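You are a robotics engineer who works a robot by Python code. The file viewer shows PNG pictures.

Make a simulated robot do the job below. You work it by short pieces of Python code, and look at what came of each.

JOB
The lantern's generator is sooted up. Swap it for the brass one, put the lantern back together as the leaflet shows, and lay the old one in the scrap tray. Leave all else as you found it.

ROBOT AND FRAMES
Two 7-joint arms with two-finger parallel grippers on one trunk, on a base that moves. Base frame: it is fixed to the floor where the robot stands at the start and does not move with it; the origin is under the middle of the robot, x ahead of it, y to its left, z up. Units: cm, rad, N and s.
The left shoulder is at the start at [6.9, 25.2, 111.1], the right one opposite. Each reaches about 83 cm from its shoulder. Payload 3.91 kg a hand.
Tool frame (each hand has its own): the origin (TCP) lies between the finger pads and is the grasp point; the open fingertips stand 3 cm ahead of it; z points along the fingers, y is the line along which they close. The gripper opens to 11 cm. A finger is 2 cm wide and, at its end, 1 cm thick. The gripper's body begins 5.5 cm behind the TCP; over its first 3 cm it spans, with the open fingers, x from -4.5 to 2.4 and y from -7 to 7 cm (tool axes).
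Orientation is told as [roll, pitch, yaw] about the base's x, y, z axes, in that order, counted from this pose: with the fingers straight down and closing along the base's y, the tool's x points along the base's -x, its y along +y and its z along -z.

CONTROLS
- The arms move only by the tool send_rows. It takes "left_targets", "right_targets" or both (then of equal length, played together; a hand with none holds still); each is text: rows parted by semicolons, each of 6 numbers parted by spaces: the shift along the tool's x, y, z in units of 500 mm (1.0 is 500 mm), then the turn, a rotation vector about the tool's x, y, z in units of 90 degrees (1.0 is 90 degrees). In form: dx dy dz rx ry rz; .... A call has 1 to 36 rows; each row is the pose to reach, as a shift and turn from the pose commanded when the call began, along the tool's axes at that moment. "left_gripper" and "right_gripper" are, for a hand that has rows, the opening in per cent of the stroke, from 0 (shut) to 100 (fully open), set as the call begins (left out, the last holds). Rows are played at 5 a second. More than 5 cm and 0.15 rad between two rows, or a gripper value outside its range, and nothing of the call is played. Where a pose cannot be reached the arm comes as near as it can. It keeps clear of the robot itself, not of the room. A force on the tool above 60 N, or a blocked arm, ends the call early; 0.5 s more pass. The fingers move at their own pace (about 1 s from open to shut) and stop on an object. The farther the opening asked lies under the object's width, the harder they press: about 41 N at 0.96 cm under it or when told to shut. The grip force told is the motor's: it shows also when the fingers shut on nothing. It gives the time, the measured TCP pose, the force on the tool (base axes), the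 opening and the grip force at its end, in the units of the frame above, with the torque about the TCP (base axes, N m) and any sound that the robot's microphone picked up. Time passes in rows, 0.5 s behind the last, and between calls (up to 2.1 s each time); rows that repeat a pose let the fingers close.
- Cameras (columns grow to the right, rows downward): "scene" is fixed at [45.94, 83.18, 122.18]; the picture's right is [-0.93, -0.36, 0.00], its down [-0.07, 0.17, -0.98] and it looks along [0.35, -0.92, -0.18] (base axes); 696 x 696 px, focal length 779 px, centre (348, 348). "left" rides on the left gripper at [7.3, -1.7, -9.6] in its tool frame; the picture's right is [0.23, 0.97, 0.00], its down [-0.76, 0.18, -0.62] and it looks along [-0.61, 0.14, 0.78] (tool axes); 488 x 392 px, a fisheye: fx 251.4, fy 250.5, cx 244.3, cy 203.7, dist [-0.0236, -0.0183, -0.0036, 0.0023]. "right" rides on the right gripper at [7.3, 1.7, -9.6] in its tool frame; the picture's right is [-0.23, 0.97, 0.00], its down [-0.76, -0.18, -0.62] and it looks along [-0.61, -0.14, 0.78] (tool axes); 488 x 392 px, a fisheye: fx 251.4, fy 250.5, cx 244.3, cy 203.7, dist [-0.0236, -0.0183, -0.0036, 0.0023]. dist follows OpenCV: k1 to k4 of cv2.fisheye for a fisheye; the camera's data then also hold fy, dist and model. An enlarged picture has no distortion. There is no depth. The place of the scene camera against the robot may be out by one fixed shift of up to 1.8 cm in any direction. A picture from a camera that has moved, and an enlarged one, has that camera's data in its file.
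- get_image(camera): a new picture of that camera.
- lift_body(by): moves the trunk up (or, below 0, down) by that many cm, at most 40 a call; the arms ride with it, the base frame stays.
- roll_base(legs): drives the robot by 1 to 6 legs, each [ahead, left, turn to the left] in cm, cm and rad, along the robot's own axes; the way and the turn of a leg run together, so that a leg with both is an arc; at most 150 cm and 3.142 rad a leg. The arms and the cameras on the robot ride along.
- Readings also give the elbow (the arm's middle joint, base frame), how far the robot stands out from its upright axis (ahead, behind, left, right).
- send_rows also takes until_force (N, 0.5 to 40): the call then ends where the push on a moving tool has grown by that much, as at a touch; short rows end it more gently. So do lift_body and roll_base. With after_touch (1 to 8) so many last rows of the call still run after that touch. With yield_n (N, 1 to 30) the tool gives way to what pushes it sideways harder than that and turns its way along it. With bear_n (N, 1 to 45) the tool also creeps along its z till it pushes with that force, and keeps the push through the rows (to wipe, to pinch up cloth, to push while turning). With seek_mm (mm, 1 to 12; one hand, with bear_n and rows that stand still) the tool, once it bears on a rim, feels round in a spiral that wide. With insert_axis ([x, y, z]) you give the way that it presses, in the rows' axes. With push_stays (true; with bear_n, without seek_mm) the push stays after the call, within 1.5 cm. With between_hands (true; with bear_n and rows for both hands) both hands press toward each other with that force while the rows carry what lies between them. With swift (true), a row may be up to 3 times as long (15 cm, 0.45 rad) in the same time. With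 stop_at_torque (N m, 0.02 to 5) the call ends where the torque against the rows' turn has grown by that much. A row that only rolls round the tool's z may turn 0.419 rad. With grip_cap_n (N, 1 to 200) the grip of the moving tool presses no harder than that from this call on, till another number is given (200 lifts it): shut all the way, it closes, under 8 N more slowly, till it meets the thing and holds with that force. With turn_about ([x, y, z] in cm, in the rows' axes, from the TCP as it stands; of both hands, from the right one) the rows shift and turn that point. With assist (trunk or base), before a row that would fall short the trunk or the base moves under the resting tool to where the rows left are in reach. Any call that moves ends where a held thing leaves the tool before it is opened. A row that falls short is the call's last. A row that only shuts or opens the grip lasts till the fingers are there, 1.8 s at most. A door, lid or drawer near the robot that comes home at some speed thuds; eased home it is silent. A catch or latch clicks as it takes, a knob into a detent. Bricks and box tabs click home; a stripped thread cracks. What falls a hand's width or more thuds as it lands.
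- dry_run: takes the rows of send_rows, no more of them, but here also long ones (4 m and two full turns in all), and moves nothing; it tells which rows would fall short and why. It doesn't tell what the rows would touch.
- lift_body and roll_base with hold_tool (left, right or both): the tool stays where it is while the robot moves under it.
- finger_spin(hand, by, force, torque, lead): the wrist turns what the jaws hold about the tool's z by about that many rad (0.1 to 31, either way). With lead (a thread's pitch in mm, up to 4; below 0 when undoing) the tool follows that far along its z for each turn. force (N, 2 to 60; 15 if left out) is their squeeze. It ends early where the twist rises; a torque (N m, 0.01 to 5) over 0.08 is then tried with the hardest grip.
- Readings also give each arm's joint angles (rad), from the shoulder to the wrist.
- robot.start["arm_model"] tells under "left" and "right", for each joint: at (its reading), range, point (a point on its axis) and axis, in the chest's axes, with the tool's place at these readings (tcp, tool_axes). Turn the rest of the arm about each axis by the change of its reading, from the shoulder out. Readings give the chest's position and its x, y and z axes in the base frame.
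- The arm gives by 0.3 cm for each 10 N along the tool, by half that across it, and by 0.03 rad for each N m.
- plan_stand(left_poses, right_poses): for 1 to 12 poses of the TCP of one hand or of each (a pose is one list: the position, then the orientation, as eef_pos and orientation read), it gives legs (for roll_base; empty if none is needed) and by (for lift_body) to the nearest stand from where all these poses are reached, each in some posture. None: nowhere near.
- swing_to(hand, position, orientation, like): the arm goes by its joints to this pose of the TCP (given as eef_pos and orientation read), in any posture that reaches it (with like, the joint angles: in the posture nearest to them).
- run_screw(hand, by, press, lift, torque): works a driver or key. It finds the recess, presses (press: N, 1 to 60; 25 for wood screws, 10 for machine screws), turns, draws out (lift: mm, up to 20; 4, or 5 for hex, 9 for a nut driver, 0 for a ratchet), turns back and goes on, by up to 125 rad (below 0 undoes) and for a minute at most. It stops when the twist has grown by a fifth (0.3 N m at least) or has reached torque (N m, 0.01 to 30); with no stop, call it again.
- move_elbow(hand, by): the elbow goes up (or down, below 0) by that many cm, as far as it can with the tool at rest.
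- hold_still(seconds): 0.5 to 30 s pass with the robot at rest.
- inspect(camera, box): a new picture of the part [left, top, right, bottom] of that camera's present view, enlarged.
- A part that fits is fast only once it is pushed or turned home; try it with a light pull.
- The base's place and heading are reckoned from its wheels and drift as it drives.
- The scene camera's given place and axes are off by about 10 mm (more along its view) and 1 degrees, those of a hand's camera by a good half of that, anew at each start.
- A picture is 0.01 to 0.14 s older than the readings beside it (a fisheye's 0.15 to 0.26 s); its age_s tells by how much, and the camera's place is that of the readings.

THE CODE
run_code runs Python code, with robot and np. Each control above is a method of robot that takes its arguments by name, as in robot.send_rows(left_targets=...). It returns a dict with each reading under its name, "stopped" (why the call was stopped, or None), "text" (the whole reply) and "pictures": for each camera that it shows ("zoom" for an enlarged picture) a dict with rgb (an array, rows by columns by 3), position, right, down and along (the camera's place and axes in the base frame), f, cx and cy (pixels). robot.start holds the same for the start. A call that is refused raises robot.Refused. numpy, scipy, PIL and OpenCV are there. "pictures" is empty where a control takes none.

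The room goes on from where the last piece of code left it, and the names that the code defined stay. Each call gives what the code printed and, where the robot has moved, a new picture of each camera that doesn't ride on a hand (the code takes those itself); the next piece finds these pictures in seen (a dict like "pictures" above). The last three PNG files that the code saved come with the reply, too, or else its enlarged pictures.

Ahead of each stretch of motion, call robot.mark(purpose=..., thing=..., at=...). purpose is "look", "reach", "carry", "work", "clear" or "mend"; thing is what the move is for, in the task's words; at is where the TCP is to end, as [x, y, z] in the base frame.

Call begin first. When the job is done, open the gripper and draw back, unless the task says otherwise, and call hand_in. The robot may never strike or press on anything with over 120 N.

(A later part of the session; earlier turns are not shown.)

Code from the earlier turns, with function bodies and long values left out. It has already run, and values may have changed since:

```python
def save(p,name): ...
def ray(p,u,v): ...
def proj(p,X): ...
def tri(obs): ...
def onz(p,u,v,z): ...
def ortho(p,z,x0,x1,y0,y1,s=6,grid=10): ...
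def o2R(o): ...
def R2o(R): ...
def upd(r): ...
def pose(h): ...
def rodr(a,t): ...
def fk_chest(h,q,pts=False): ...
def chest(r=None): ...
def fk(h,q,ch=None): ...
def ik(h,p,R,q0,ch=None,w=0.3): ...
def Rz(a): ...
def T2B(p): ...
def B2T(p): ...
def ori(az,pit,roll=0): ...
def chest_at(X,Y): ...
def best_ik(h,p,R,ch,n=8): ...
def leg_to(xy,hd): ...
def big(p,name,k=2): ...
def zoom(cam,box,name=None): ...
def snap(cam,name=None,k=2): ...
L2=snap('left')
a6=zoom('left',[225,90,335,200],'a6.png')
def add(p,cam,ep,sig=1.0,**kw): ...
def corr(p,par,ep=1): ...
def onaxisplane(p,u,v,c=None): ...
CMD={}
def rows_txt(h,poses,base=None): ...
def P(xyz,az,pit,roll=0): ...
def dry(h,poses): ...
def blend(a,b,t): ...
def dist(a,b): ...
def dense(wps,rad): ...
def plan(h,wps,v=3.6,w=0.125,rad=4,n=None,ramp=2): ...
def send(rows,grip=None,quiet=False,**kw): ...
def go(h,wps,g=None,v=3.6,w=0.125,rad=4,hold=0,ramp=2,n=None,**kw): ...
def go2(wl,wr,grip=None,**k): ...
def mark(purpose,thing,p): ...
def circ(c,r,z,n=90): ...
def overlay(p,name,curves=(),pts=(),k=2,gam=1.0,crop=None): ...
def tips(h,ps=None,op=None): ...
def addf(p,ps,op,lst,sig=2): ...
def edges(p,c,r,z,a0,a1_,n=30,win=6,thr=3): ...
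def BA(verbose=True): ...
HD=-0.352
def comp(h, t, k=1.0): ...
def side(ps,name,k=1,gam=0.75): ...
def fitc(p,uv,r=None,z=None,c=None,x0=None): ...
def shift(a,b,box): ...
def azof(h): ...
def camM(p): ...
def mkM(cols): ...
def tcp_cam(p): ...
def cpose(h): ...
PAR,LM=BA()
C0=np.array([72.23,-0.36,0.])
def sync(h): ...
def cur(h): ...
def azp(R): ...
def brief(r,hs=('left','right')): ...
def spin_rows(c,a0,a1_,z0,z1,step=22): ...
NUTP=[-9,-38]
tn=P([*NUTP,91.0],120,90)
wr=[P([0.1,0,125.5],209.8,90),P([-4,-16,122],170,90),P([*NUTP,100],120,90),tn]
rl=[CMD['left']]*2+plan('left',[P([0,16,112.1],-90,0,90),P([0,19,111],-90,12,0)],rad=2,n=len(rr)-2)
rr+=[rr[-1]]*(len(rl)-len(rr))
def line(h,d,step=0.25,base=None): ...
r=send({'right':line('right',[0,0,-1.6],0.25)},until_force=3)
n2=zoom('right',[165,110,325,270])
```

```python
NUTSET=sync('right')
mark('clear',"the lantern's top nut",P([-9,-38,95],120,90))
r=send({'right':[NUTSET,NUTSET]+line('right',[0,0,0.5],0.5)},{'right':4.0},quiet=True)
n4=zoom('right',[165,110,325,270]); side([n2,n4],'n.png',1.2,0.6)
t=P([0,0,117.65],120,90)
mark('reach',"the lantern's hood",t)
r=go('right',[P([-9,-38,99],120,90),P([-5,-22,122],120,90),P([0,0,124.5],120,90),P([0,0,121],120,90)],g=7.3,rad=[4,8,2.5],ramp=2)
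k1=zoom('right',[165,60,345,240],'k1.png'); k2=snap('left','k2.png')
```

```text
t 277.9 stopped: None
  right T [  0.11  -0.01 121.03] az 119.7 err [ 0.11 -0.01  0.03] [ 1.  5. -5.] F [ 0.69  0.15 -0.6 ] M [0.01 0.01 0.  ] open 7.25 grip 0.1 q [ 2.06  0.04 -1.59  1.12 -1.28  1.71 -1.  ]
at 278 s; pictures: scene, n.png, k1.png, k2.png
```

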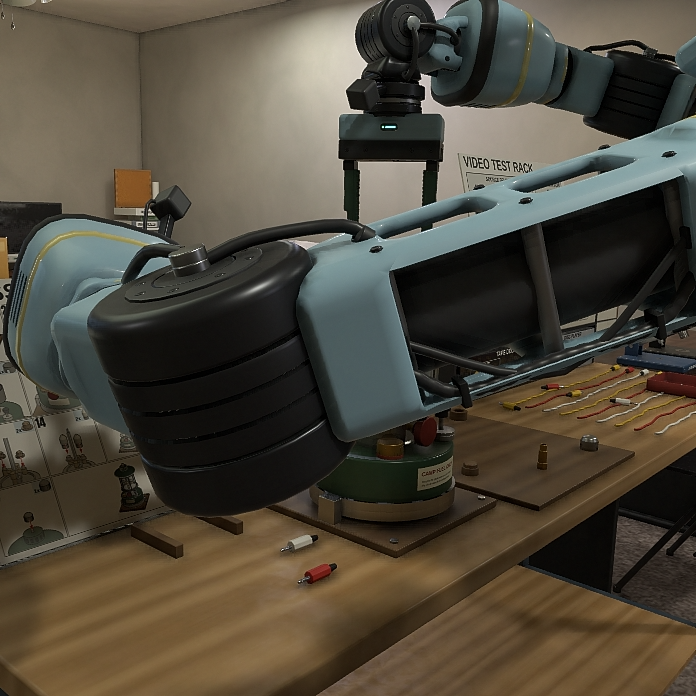

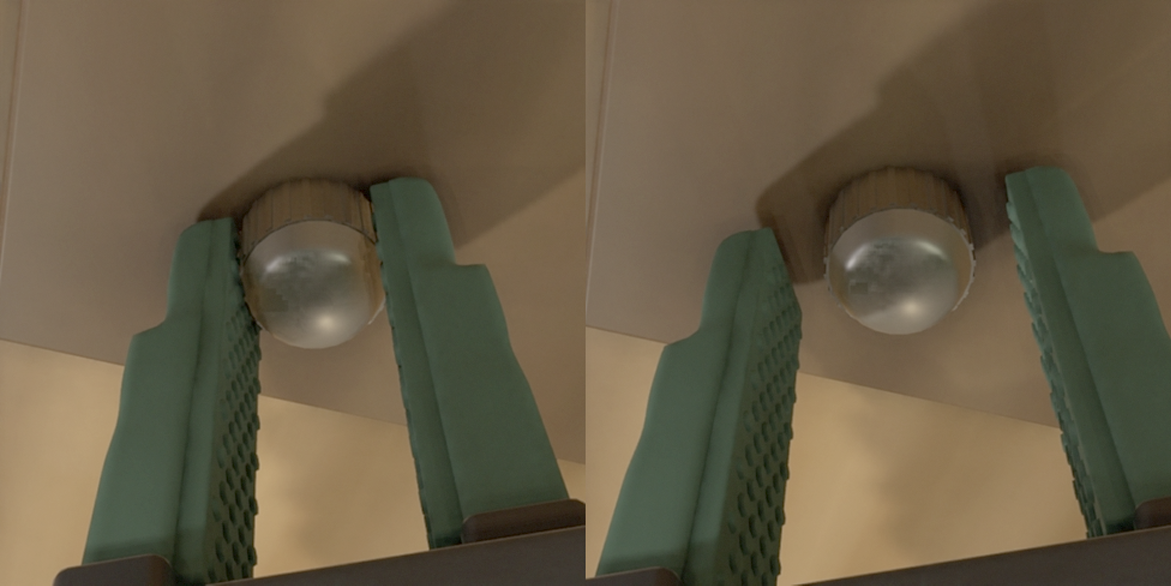

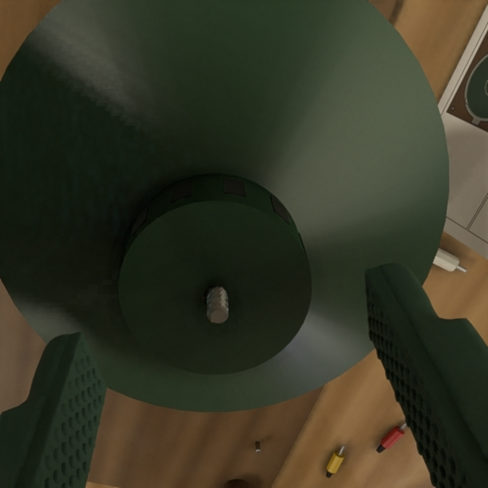

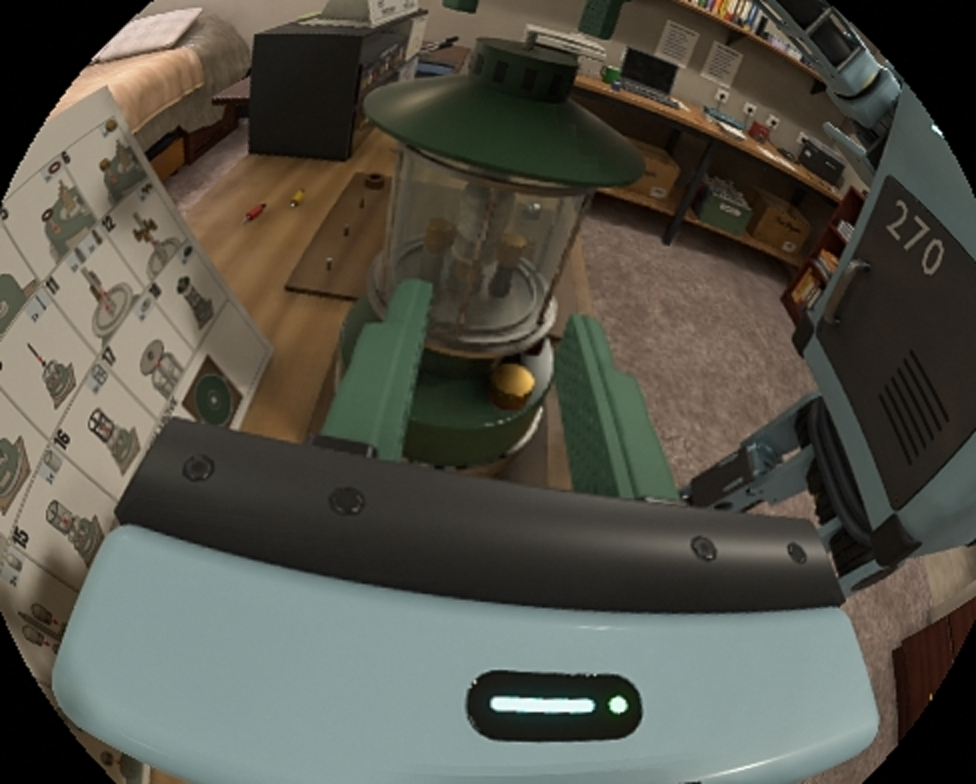

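```python
k3=zoom('right',[216,125,276,185]); k4=zoom('left',[235,0,295,60]); side([k3,k4],'k.png',1.3,0.55)
t=P([0,0,117.65],120,90)
r=go('right',[t],v=1.5,quiet=True)
r=send({'right':[t]},{'right':0},grip_cap_n=15)
HOODG=cpose('right'); hg=zoom('right',[165,80,345,260],'hg.png')
mark('carry',"the lantern's hood",P([3.5,-33.2,92.5],120,90))
r=send({'right':line('right',[0,0,2.0],0.4)},until_force=12)
k5=zoom('left',[170,0,330,160],'k5.png')
```

```text
t 281.0 stopped: None
  right T [  0.08  -0.06 117.65] az 119.7 err [ 0.08 -0.06 -0.  ] [ 1.  4. -5.] F [ 0.19 -0.04 -0.05] M [0. 0. 0.] open 5.52 grip 12.3 q [ 2.02  0.07 -1.64  1.18 -1.29  1.64 -0.97]
t 282.5 stopped: None
  right T [  0.17  -0.16 119.68] az 119.7 err [ 0.17 -0.16  0.03] [ 0.  5. -6.] F [ 0.22 -0.02 -1.5 ] M [ 0.02  0.01 -0.01] open 5.52 grip 12.3 q [ 2.05  0.05 -1.62  1.14 -1.28  1.67 -0.99]
at 283 s; pictures: scene, k.png, hg.png, k5.png
```

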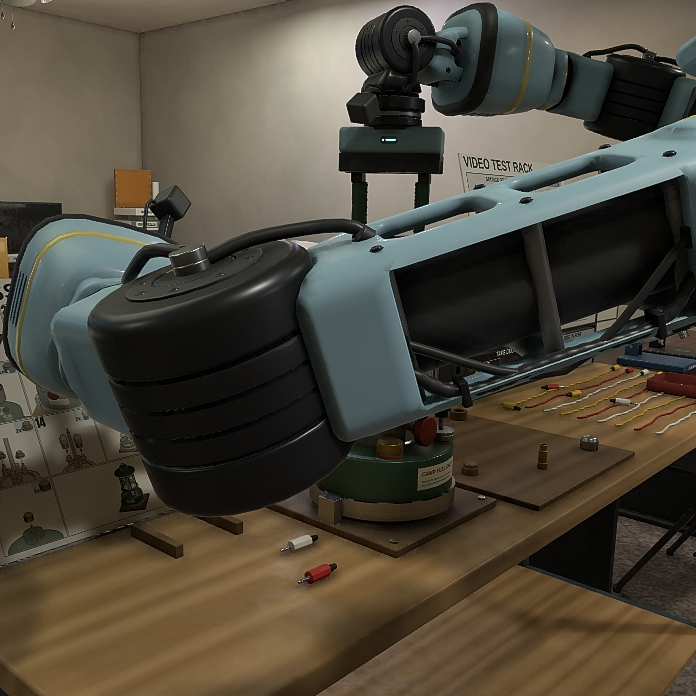

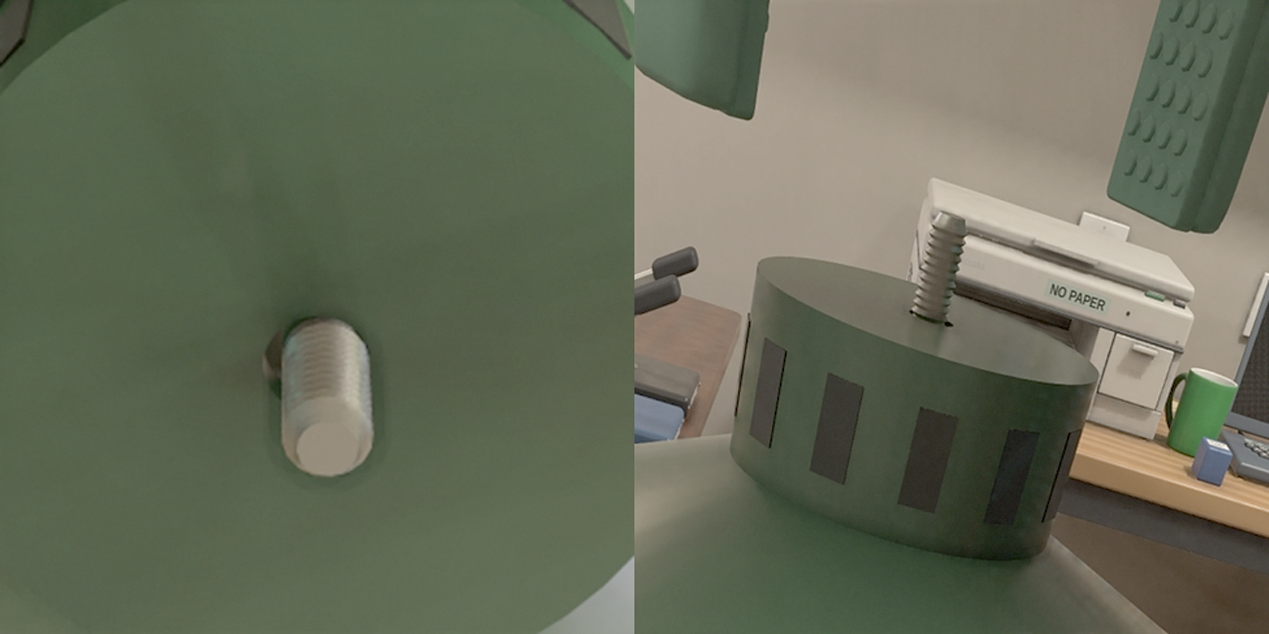

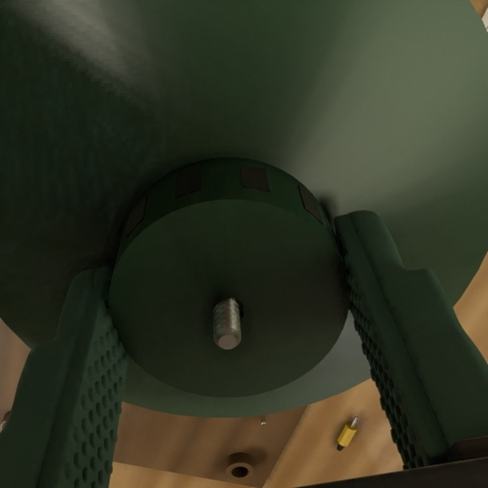

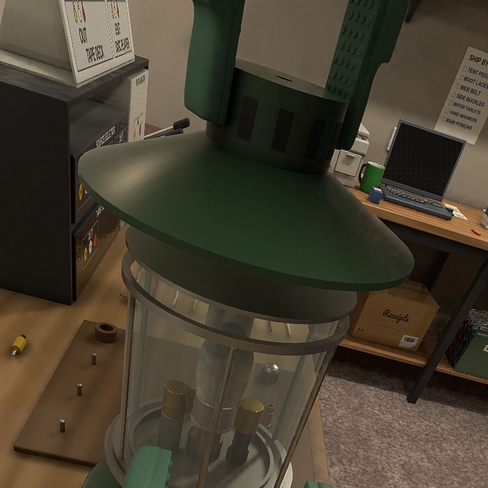

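```python
HOODP=[3.5,-33.0]
r=go('right',[P([0,0,128.5],120,90),P([2,-20,126],120,90),P([*HOODP,106],120,90),P([*HOODP,93.8],120,90)],rad=[2.5,10,6],ramp=3)
m1=snap('right','m1.png'); m2=zoom('left',[170,0,330,160],'m2.png')
r=send({'right':line('right',[0,0,-1.8],0.25)},until_force=3)
```

```text
t 287.1 stopped: None
  right T [  3.36 -33.06  93.83] az 119.6 err [-0.14 -0.06  0.03] [ 2.  7. -6.] F [-0.84 -0.31 -1.6 ] M [ 0.01 -0.02 -0.02] open 5.52 grip 12.6 q [ 1.64  0.76 -1.78  1.38 -1.58  1.28 -1.46]
t 289.1 stopped: stopped in row 8 (right hand): the force on the tool changed by as much as was asked; the commanded pose now lies on the row's line, as far along as the tool got
  right T [  3.58 -33.16  92.77] az 119.7  F [-0.4   0.81 -0.3 ] M [ 0.01 -0.07  0.02] open 5.52 grip 12.4 q [ 1.62  0.75 -1.78  1.36 -1.59  1.26 -1.47]
  > stopped in row 8 (right hand): the force on the tool changed by as much as was asked; the commanded pose now lies on the row's line, as far along as the tool got
at 289 s; pictures: scene, m1.png, m2.png
```

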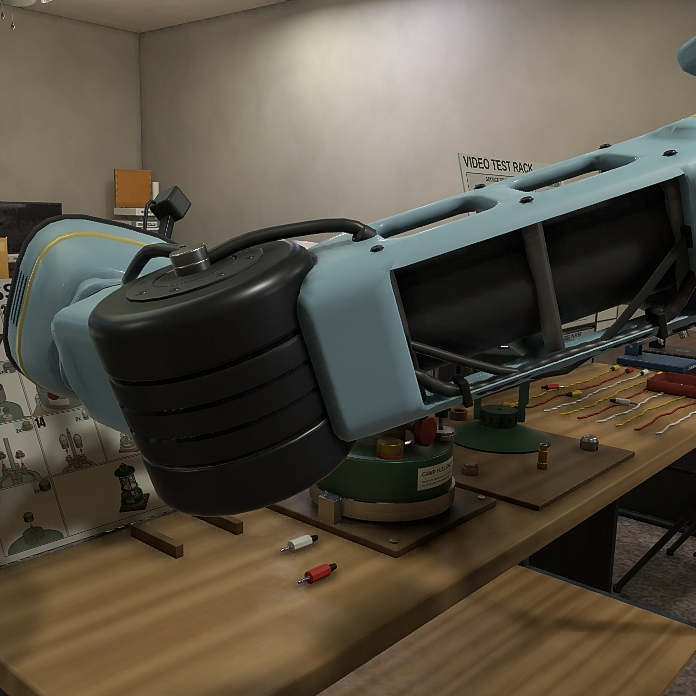

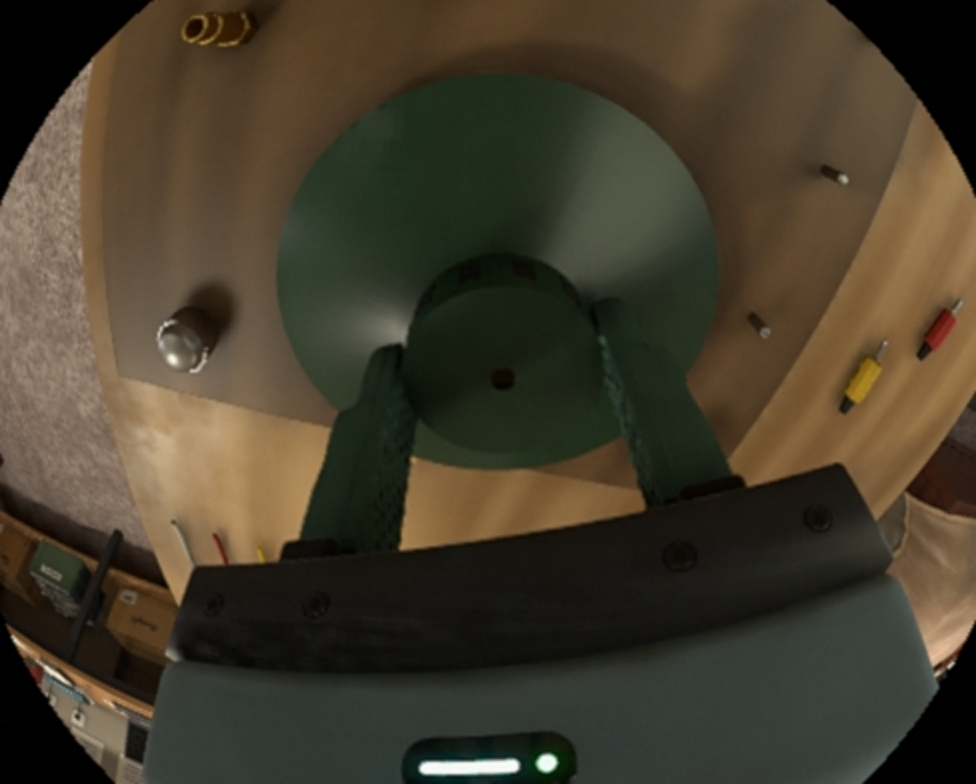

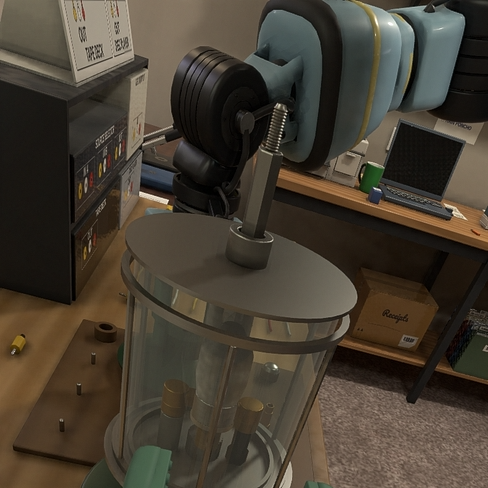

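```python
HOODSET=cpose('right'); hs=zoom('right',[165,80,345,260])
m3=zoom('left',[225,10,305,110],'m3.png')
for nm,uv in dict(tip=(282,104),shoulder=(270,152),bossL=(230,228),bossR=(274,240),bossbL=(225,254),bossbR=(268,264),discL=(126,236),discR=(357,298)).items():
    print(nm,onaxisplane(m2,*uv))
ed=edges(m2,C0,5.5,111.5,-60,240,40,9,2); g,m=fitc(m2,ed,c=C0,x0=[0,0,5.5,111.5]); print(len(ed),g,m)
g,m=fitc(m2,ed,x0=g); print(g,m,B2T([g[0],g[1],g[3]]))
overlay(m2,'o.png',[circ(g,g[2],g[3]),circ(C0,1.05,112.9,30),circ(C0,1.05,g[3],30)],gam=0.7)
```

```text
tip (0.05, 117.54)
shoulder (0.01, 115.98)
bossL (-1.05, 112.85)
bossR (1.15, 112.91)
bossbL (-1.04, 111.73)
bossbR (1.16, 111.85)
discL (-6.02, 111.24)
discR (6.08, 111.53)
28 [ 72.23  -0.36   5.99 111.74] 0.015249859774864528
[ 83.27  25.06   0.   119.9 ] 1.1925033447227604e-07 [  1.6   27.66 119.9 ]
at 289 s; pictures: m3.png, o.png
```

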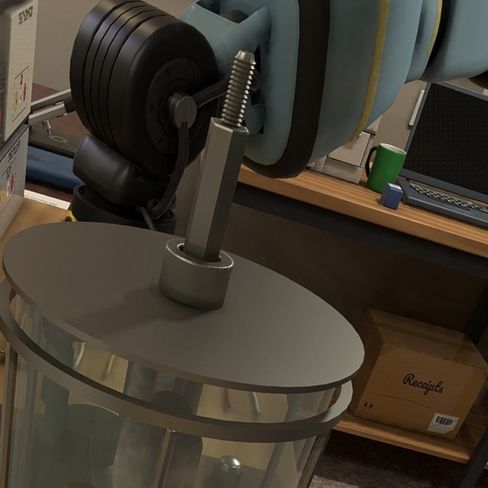

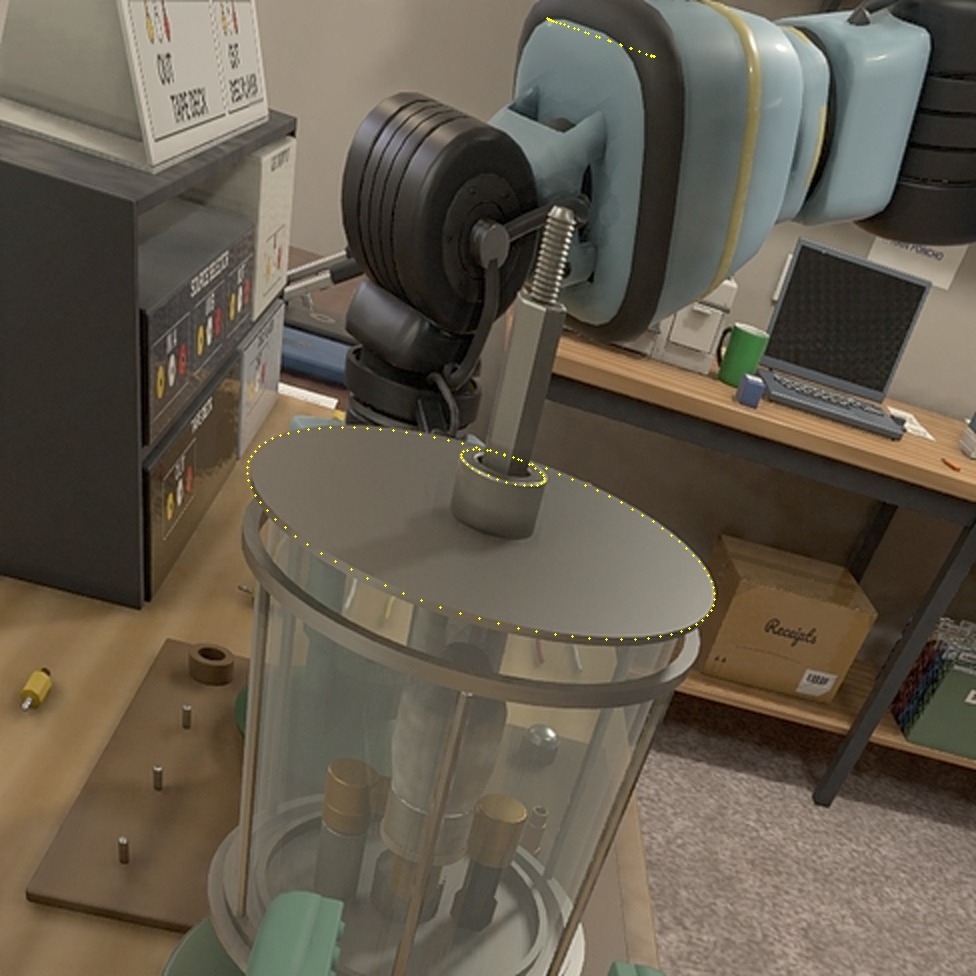

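```python
sync('right')
mark('clear',"the lantern's hood",P([*HOODP,98],120,90))
r=send({'right':[CMD['right']]*2+line('right',[0,0,0.5],0.5)},{'right':7.0},quiet=True)
hs2=zoom('right',[165,80,345,260])
t=P([0,0,114.95],120,90)
mark('reach',"the lantern's heat shield",t)
r=go('right',[P([*HOODP,102],120,90),P([2,-20,121],120,90),P([0,0,124],120,90),P([0,0,117],120,90)],rad=[4,8,2.5],quiet=True)
r=go('right',[t],g=3.4,v=1.0)
dg0=zoom('right',[165,80,345,260],'dg.png'); m3=zoom('left',[225,10,305,110],'m3.png')
```

```text
t 295.9 stopped: None
  right T [ -0.24   0.14 114.9 ] az 120.2 err [-0.24  0.14 -0.05] [-5. -4.  3.] F [ 0.45 -0.37  0.1 ] M [ 0.03 -0.01 -0.04] open 4.88 grip 0.0 q [ 1.97  0.07 -1.63  1.23 -1.35  1.61 -0.94]
at 296 s; pictures: scene, dg.png, m3.png
```

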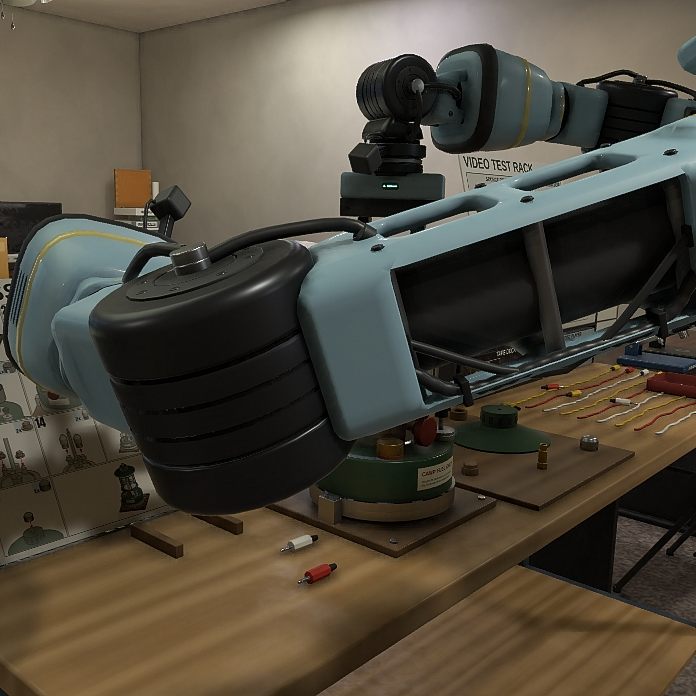

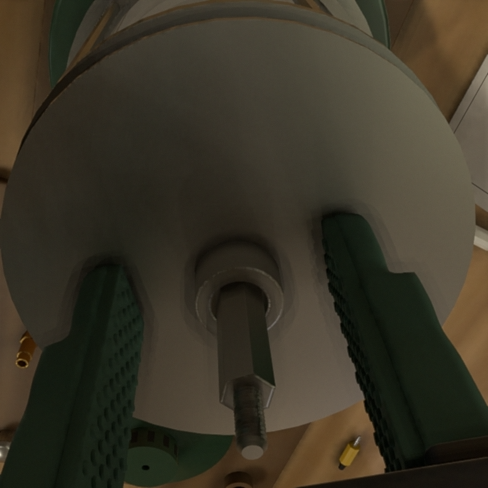

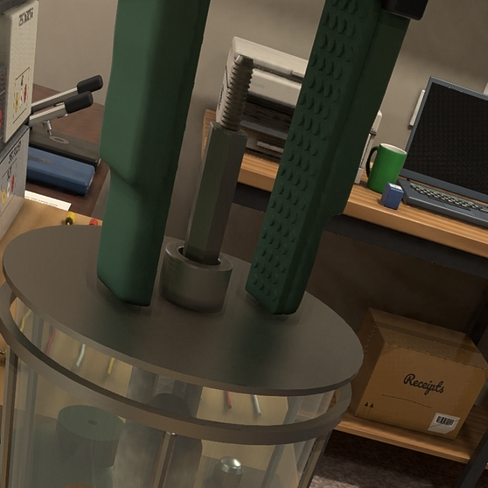

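```python
def mpose(h):
    a=pose(h); b=cpose(h); return blend(a,b,0.6)
def sync(h):
    CMD[h]=mpose(h); return CMD[h]
def send(rows,grip=None,quiet=False,**kw):
    base={h:cur(h) for h in rows}
    a={h+'_targets':rows_txt(h,rows[h]) for h in rows}
    for h,g in (grip or {}).items(): a[h+'_gripper']=float(np.clip(g/11*100,0,100))
    r=upd(robot.send_rows(**a,**kw))
    for h in rows:
        if any(k in kw for k in ('bear_n','yield_n','seek_mm')): CMD.pop(h,None)
        elif r['stopped'] is None: CMD[h]=rows[h][-1]
        elif 'on the row' in r['stopped'] and 'after_touch' not in kw and dist(base[h],rows[h][-1])[1]<0.02:
            p=mpose(h)[0]; L=[base[h]]+rows[h]; best=None
            for A,B in zip(L[:-1],L[1:]):
                d=B[0]-A[0]
                if d@d<1e-8: continue
                t=np.clip((p-A[0])@d/(d@d),0,1); c=blend(A,B,t); e=np.linalg.norm(c[0]-p)
                if best is None or e<best[0]: best=(e,c)
            CMD[h]=best[1]
        else: CMD.pop(h,None)
    if not quiet: brief(r,tuple(rows))
    return r
def rebase(h,d):
    # the true command is off from the kept one by d (table axes)
    p,R=CMD[h]; CMD[h]=(p+Rz(HD)@np.array(d,float),R)
print(B2T(pose('right')[0]))
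rebase('right',[-0.18,0.1,0])
r=send({'right':[t]},{'right':0},grip_cap_n=14)
DISCG=mpose('right'); dg=zoom('right',[165,80,345,260],'dg.png')
DISCP=[6.2,-18.6]
mark('carry',"the lantern's heat shield",P([*DISCP,90],120,90))
r=send({'right':line('right',[0,0,1.5],0.5)},until_force=10)
m3=zoom('left',[225,10,305,110],'m3.png')
```

```text
[ -0.2    0.18 114.73]
t 297.0 stopped: None
  right T [ -0.12  -0.07 114.84] az 120.3 err [-0.12 -0.07 -0.11] [-1.  0.  6.] F [-0.17  0.47  0.3 ] M [-0.01 -0.01  0.04] open 3.1 grip 0.1 q [ 1.96  0.08 -1.63  1.22 -1.35  1.61 -0.95]
t 298.3 stopped: None
  right T [  0.02   0.04 116.39] az 120.2 err [ 0.02  0.04 -0.06] [-0.  1.  4.] F [ 0.32  0.01 -0.2 ] M [0.   0.   0.03] open 2.0 grip 12.1 q [ 1.98  0.07 -1.62  1.2  -1.34  1.63 -0.96]
at 298 s; pictures: scene, dg.png, m3.png
```

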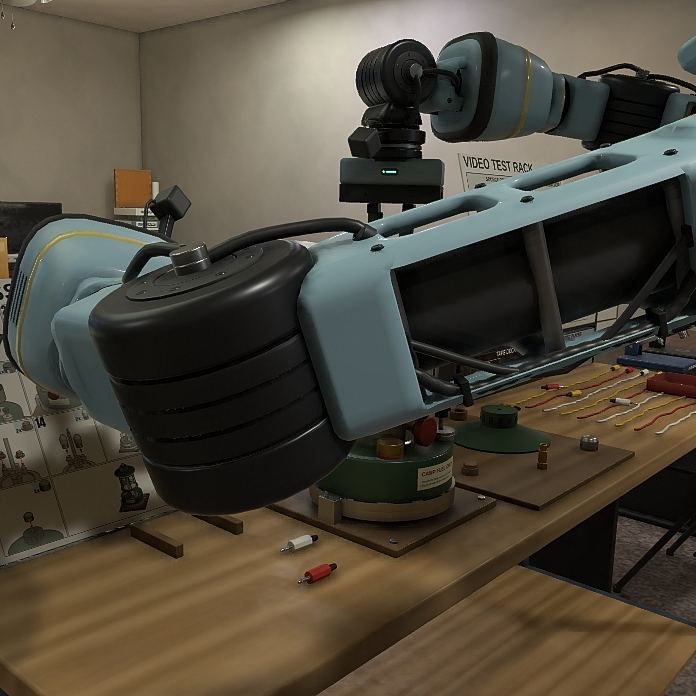

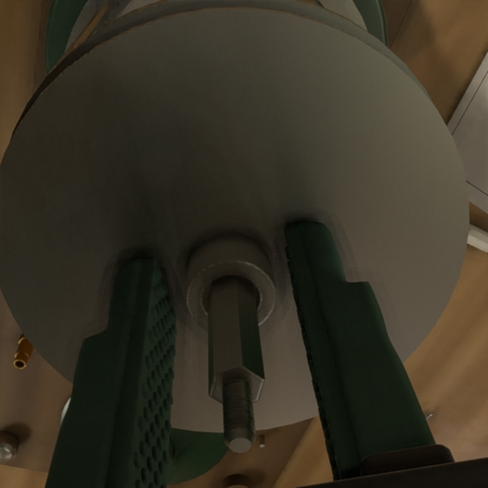

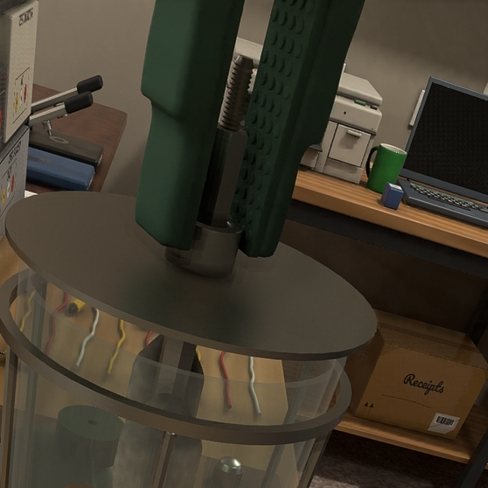

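```python
m2=zoom('left',[170,0,330,160])
best=None
for z0 in (112.7,113.0,113.3):
    ed=edges(m2,C0,6.0,z0,-60,240,40,6,2); g,m=fitc(m2,ed,r=6.0,x0=[*C0[:2],6,z0]); print(len(ed),g,m)
dz=116.42-g[3]; print('TCP over disc top',dz)
dg=zoom('right',[165,80,345,260])
r=go('right',[P([0,0,125.5],120,90),P([4.5,-17,122.5],120,90),P([*DISCP,108],120,90),P([*DISCP,91.6],120,90)],rad=[2.5,6,5],ramp=3)
r=send({'right':line('right',[0,0,-1.8],0.25)},until_force=3)
ds=zoom('right',[165,80,345,260],'ds.png'); m1=snap('right','m1.png')
```

```text
35 [ 72.31  -0.25   6.   112.7 ] 0.016744258425708074
11 [ 72.51  -0.01   6.   112.96] 0.04608625227726506
12 [ 72.53   0.28   6.   113.48] 0.0807461458183529
TCP over disc top 2.940258796948598
t 302.6 stopped: None
  right T [  6.38 -18.61  91.67] az 120.3 err [ 0.18 -0.01  0.07] [-1.  1.  5.] F [-0.05 -0.44 -1.  ] M [-0.01  0.01 -0.01] open 2.0 grip 12.6 q [ 1.6   0.39 -1.78  1.16 -1.59  1.28 -1.31]
t 304.4 stopped: stopped in row 6 (right hand): the force on the tool changed by as much as was asked; the commanded pose now lies on the row's line, as far along as the tool got
  right T [  6.31 -18.64  90.61] az 120.3 err [ 0.11 -0.04 -0.05] [-2.  2.  5.] F [-0.74  0.26  0.  ] M [-0.    0.03  0.03] open 2.0 grip 11.7 q [ 1.58  0.39 -1.78  1.14 -1.6   1.26 -1.32]
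  > stopped in row 6 (right hand): the force on the tool changed by as much as was asked; the commanded pose now lies on the row's line, as far along as the tool got
at 304 s; pictures: scene, ds.png, m1.png
```

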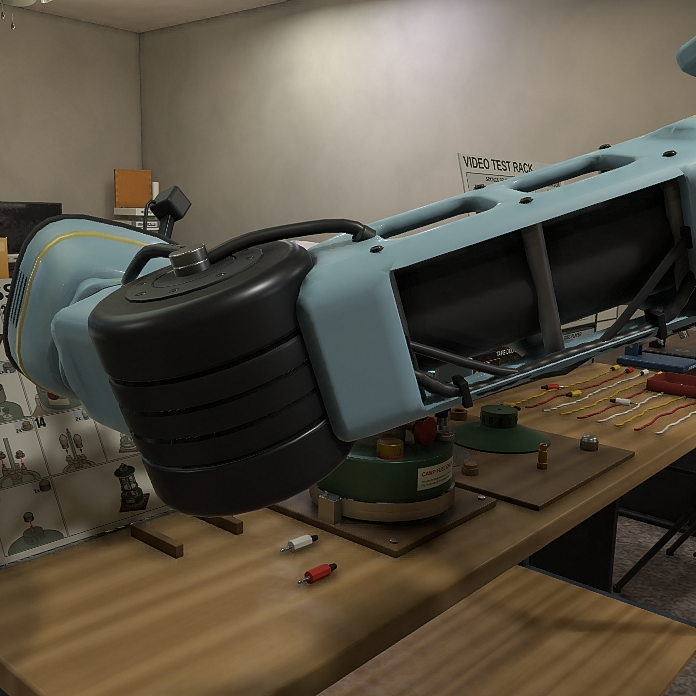

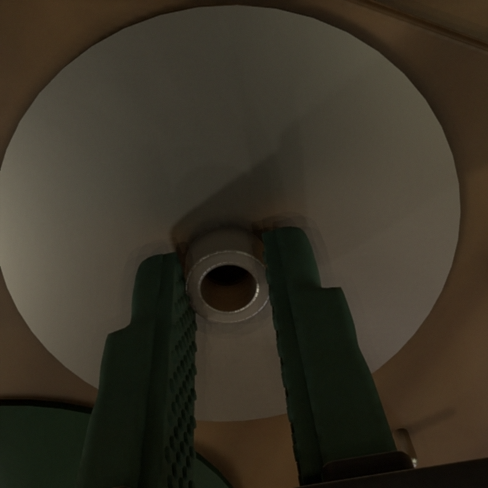

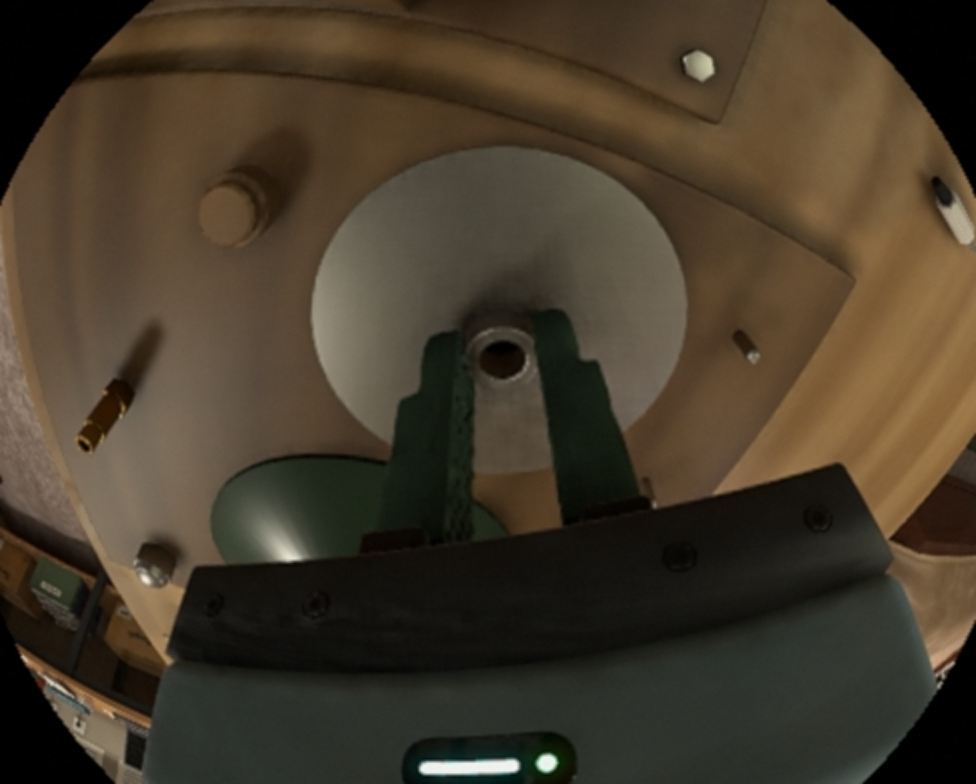

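```python
DISCSET=CMD['right']
r=dry('right',[P([*DISCP,100],120,90),P([-6,-20,112],70,60),P([-14,-10,112],25,33),P([-10,-2,106],10,33),P([-3.5,0,103],10,33),P([-12,-5,106],15,33),P([-13,-16,100],40,33),P([-12,-19,90],45,33),P([-14,-30,92],45,33),P([-9.5,-26,89.7],45,33)])
mark('clear',"the lantern's heat shield",P([*DISCP,96],120,90))
r=send({'right':[CMD['right']]*2+line('right',[0,0,0.5],0.5)},{'right':3.6},quiet=True)
ds2=zoom('right',[165,80,345,260])
mark('reach',"the lantern's cage",P([0,14,107],-90,15))
r=go2([P([0,14,107.5],-90,15)],[P([*DISCP,100],120,90),P([-5,-21,111],75,62),P([-14,-11,112],25,33)],{'left':11},rad=[4,6])
R5=snap('right','R5.png'); L5=snap('left','L5.png')
```

```text
right hand would fall short: row 3, 4, 7, 8, 9, 10 (row 3: joint 4 at its end (1 is at the shoulder); short by 4.0 cm and 0.279 rad; another posture of the arm reaches the last pose; with assist the robot looks for a place from which the rows are in reach)
t 309.5 stopped: None
  left T [ -0.24  14.58 107.66] az 270.1 err [-0.24  0.58  0.16] [-16.   2.  -4.] F [-0.87 -0.53  0.  ] M [ 0.03  0.   -0.01] open 10.99 grip 0.0 q [ 1.15  0.86 -1.04  1.52  2.46 -1.05  1.75]
  right T [-11.22 -13.86 111.68] az 42.6 err [ 2.78 -2.86 -0.32] [-116.   93.  247.] F [0.39 0.68 0.5 ] M [-0.    0.01  0.02] open 3.6 grip 0.0 q [ 1.7   0.98 -1.54  2.52 -2.33  1.09  1.01]
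  > right hand out of reach, approached as far as the arm can: row 17 (row 17: joint 4 at its end (1 is at the shoulder); short by 0.7 cm and 0.052 rad)
at 309 s; pictures: scene, R5.png, L5.png
```

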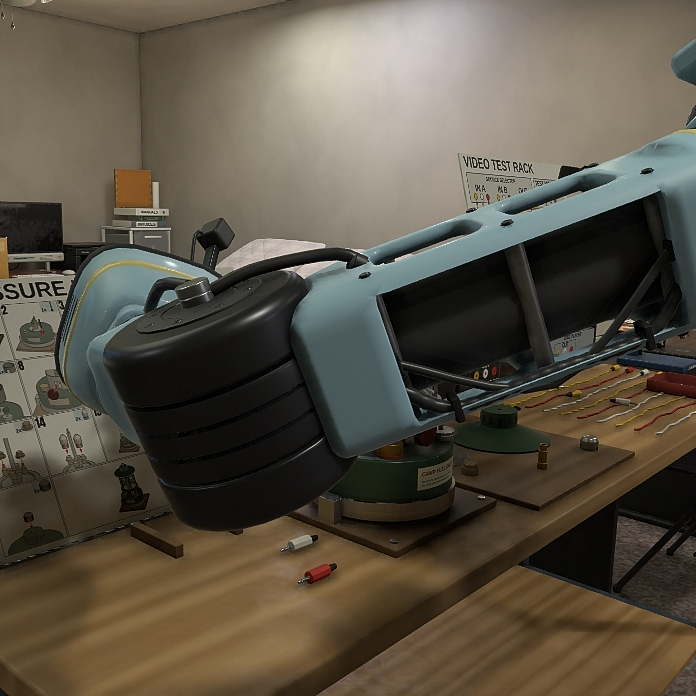

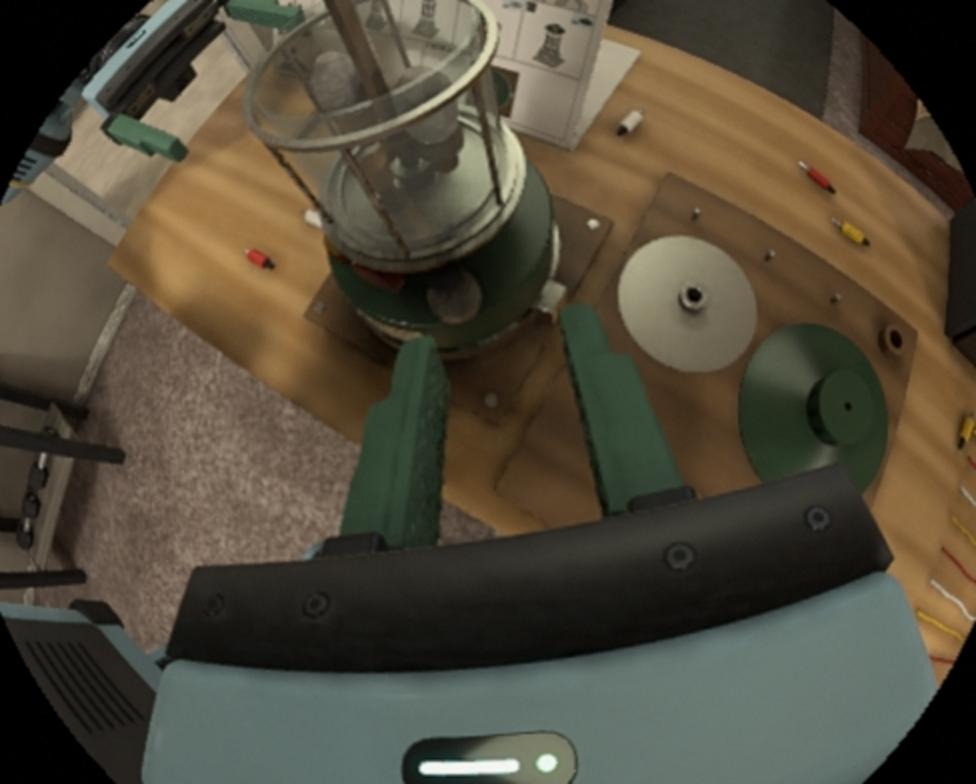

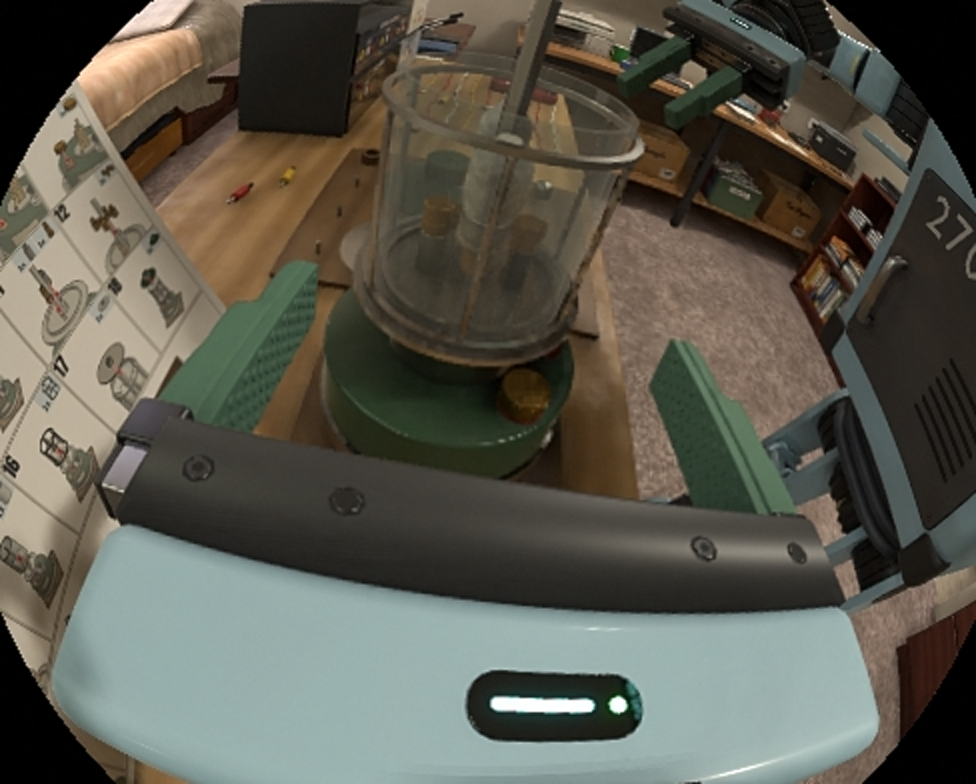

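```python
_send0=send
def send(rows,grip=None,quiet=False,**kw):
    r=_send0(rows,grip,True,**kw)
    if 'out of reach' in r['text']:
        for h in rows: CMD.pop(h,None)
        quiet=False
    if not quiet: brief(r,tuple(rows))
    return r
CMD.clear()
p1=zoom('left',[165,15,335,195]); p2=zoom('right',[110,0,280,150])
def bars(rb,a0,z0=100.8,z1=110.2):
    return [np.array([T2B([rb*np.cos(a),rb*np.sin(a),z]) for z in np.linspace(z0,z1,14)]) for a in np.radians(a0+60*np.arange(6))]
cs=[circ(C0,6.0,110.62),circ(C0,5.35,111.55),circ(C0,6.5,100.1)]+bars(5.8,90)
overlay(p1,'p1.png',cs,gam=0.6); overlay(p2,'p2.png',cs,gam=0.6)
```

```text
at 309 s; pictures: p1.png, p2.png
```

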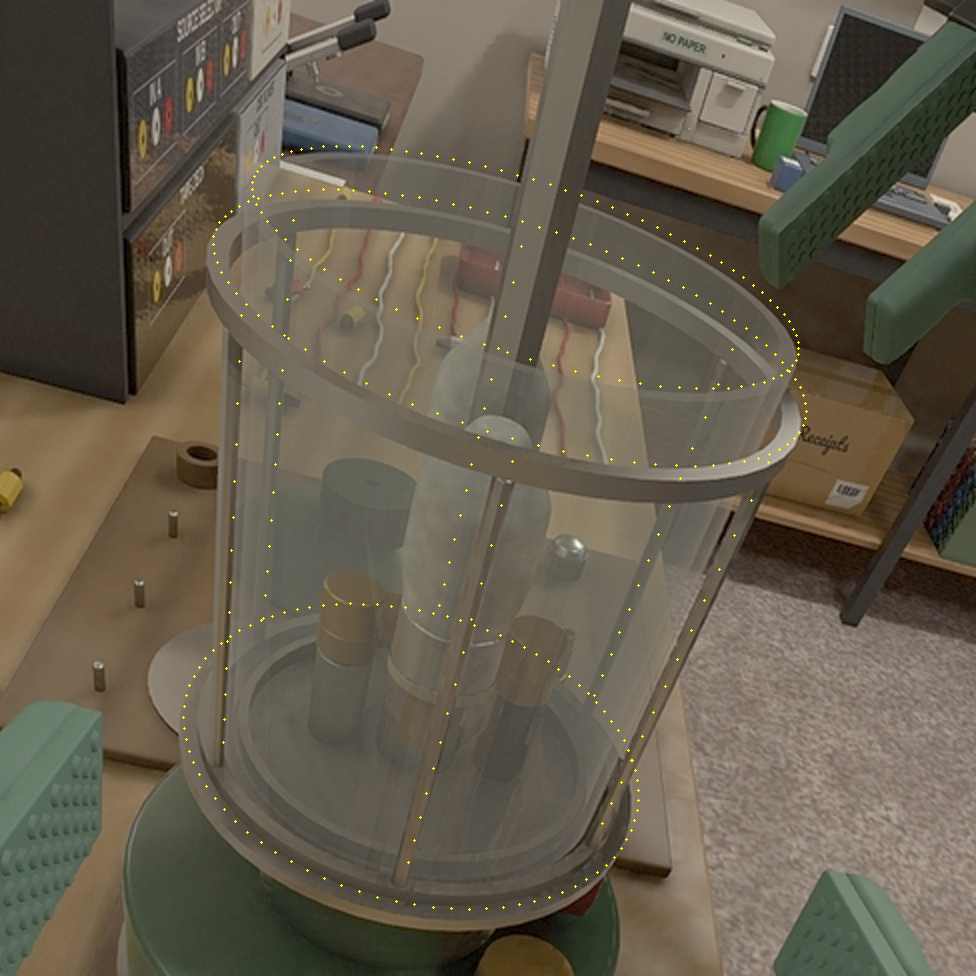

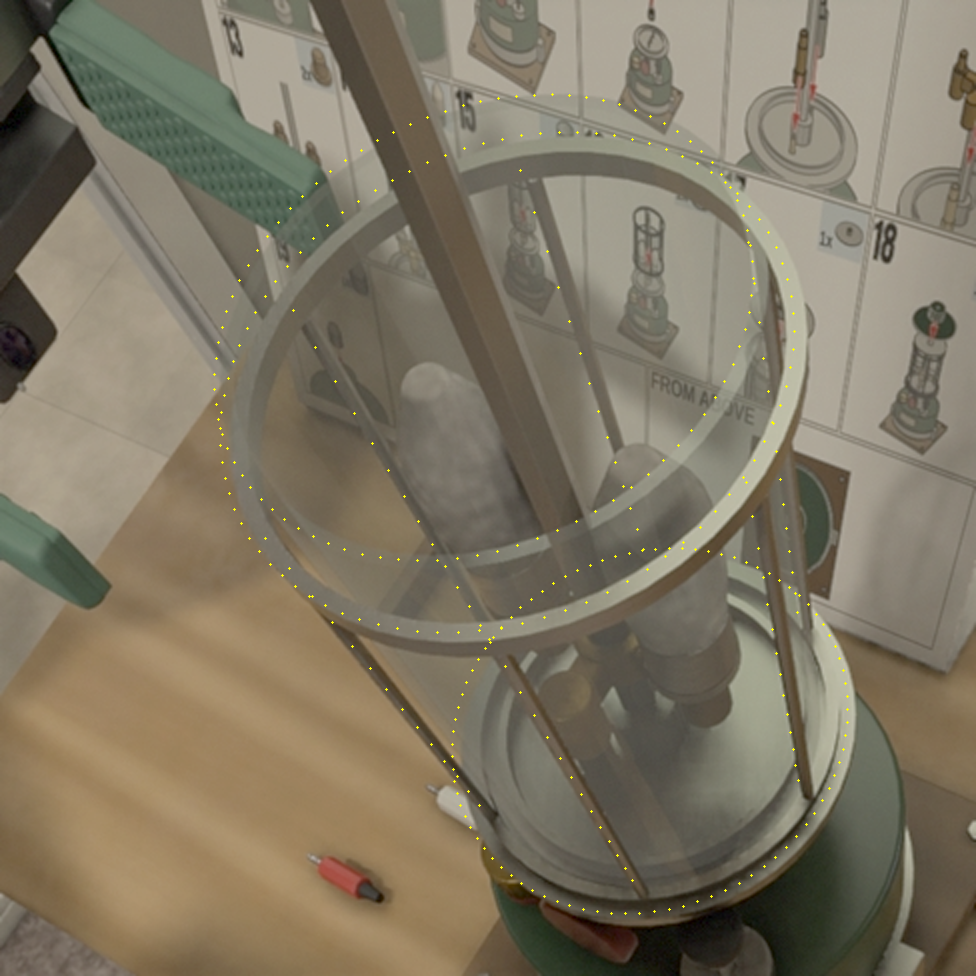

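```python
for nm,uv in dict(r1a=(97,356),r1b=(66,470),r2a=(224,383)).items(): print(nm,B2T(onz(corr(a6,PAR),*uv,87.5)))
print('table corner',B2T(onz(corr(L2,PAR),774/2,228/2,86.1)),B2T(onz(corr(L2,PAR),712/2,357/2,86.1)),'leaflet',B2T(onz(corr(L2,PAR),628/2,428/2,86.1)))
CAGEP=np.array([7,35.]); 
def side_pose(c,ztip,ytip,az,pit):
    # tool pose whose fingertips stand ytip short of the axis c, at height ztip
    R=ori(az,pit); a=np.radians(az)
    tip=T2B([c[0]-ytip*np.cos(a),c[1]-ytip*np.sin(a),ztip]); return (tip-3*R[:,2],R)
tc=side_pose([0,0],107.3,2.0,-90,8)
r=dry('left',[side_pose([0,0],107.3,5.0,-90,8),tc,side_pose([0,0],126.5,2.0,-90,8),side_pose([3,20],124,2.0,-70,8),side_pose(CAGEP,105,2.0,-40,8),side_pose(CAGEP,93.3,2.0,-40,8),side_pose(CAGEP,93.3,9.0,-40,8),side_pose(CAGEP,108,10.0,-55,8),side_pose([0,0],108,8.0,-90,8),side_pose([0,0],107.3,-1.0,-90,8),side_pose([0,0],126.5,-1.0,-90,8),side_pose([-9,30],105,-1.0,-45,8),side_pose([-9,30],93.3,-1.0,-45,8),side_pose([-9,30],93.3,7.0,-45,8),side_pose([-9,30],103,7.0,-60,8)])
if 'every row' in r['text']:
    mark('reach',"the lantern's cage",tc)
    r=go('left',[side_pose([0,0],107.3,4.6,-90,8)],v=2.5)
    print(B2T(pose('left')[0]))
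    q1=snap('left'); q2=zoom('right',[60,0,260,170])
    cs=[circ(C0,6.0,110.62),circ(C0,5.35,111.55),circ(C0,6.5,100.1)]+bars(5.8,90)
    overlay(q1,'p1.png',cs,gam=0.6,k=3,crop=(110,0,400,260)); overlay(q2,'p2.png',cs,tips('left',mpose('left')),gam=0.6)
```

```text
r1a [ 5.22 16.83 87.5 ]
r1b [13.77 16.92 87.5 ]
r2a [ 5.2  24.65 87.5 ]
table corner [-16.82  44.87  86.1 ] [ 2.12 44.93 86.1 ] leaflet [16.05 38.46 86.1 ]
every row is in reach
t 310.8 stopped: None
  left T [  0.05   7.61 107.66] az 271.9 err [ 0.05  0.04 -0.06] [6. 5. 2.] F [-0.44  0.05  1.1 ] M [-0.02  0.    0.02] open 10.99 grip 0.0 q [ 1.12  0.72 -1.05  1.53  2.47 -0.92  1.74]
[  0.22   7.72 107.78]
at 311 s; pictures: scene, p1.png, p2.png
```

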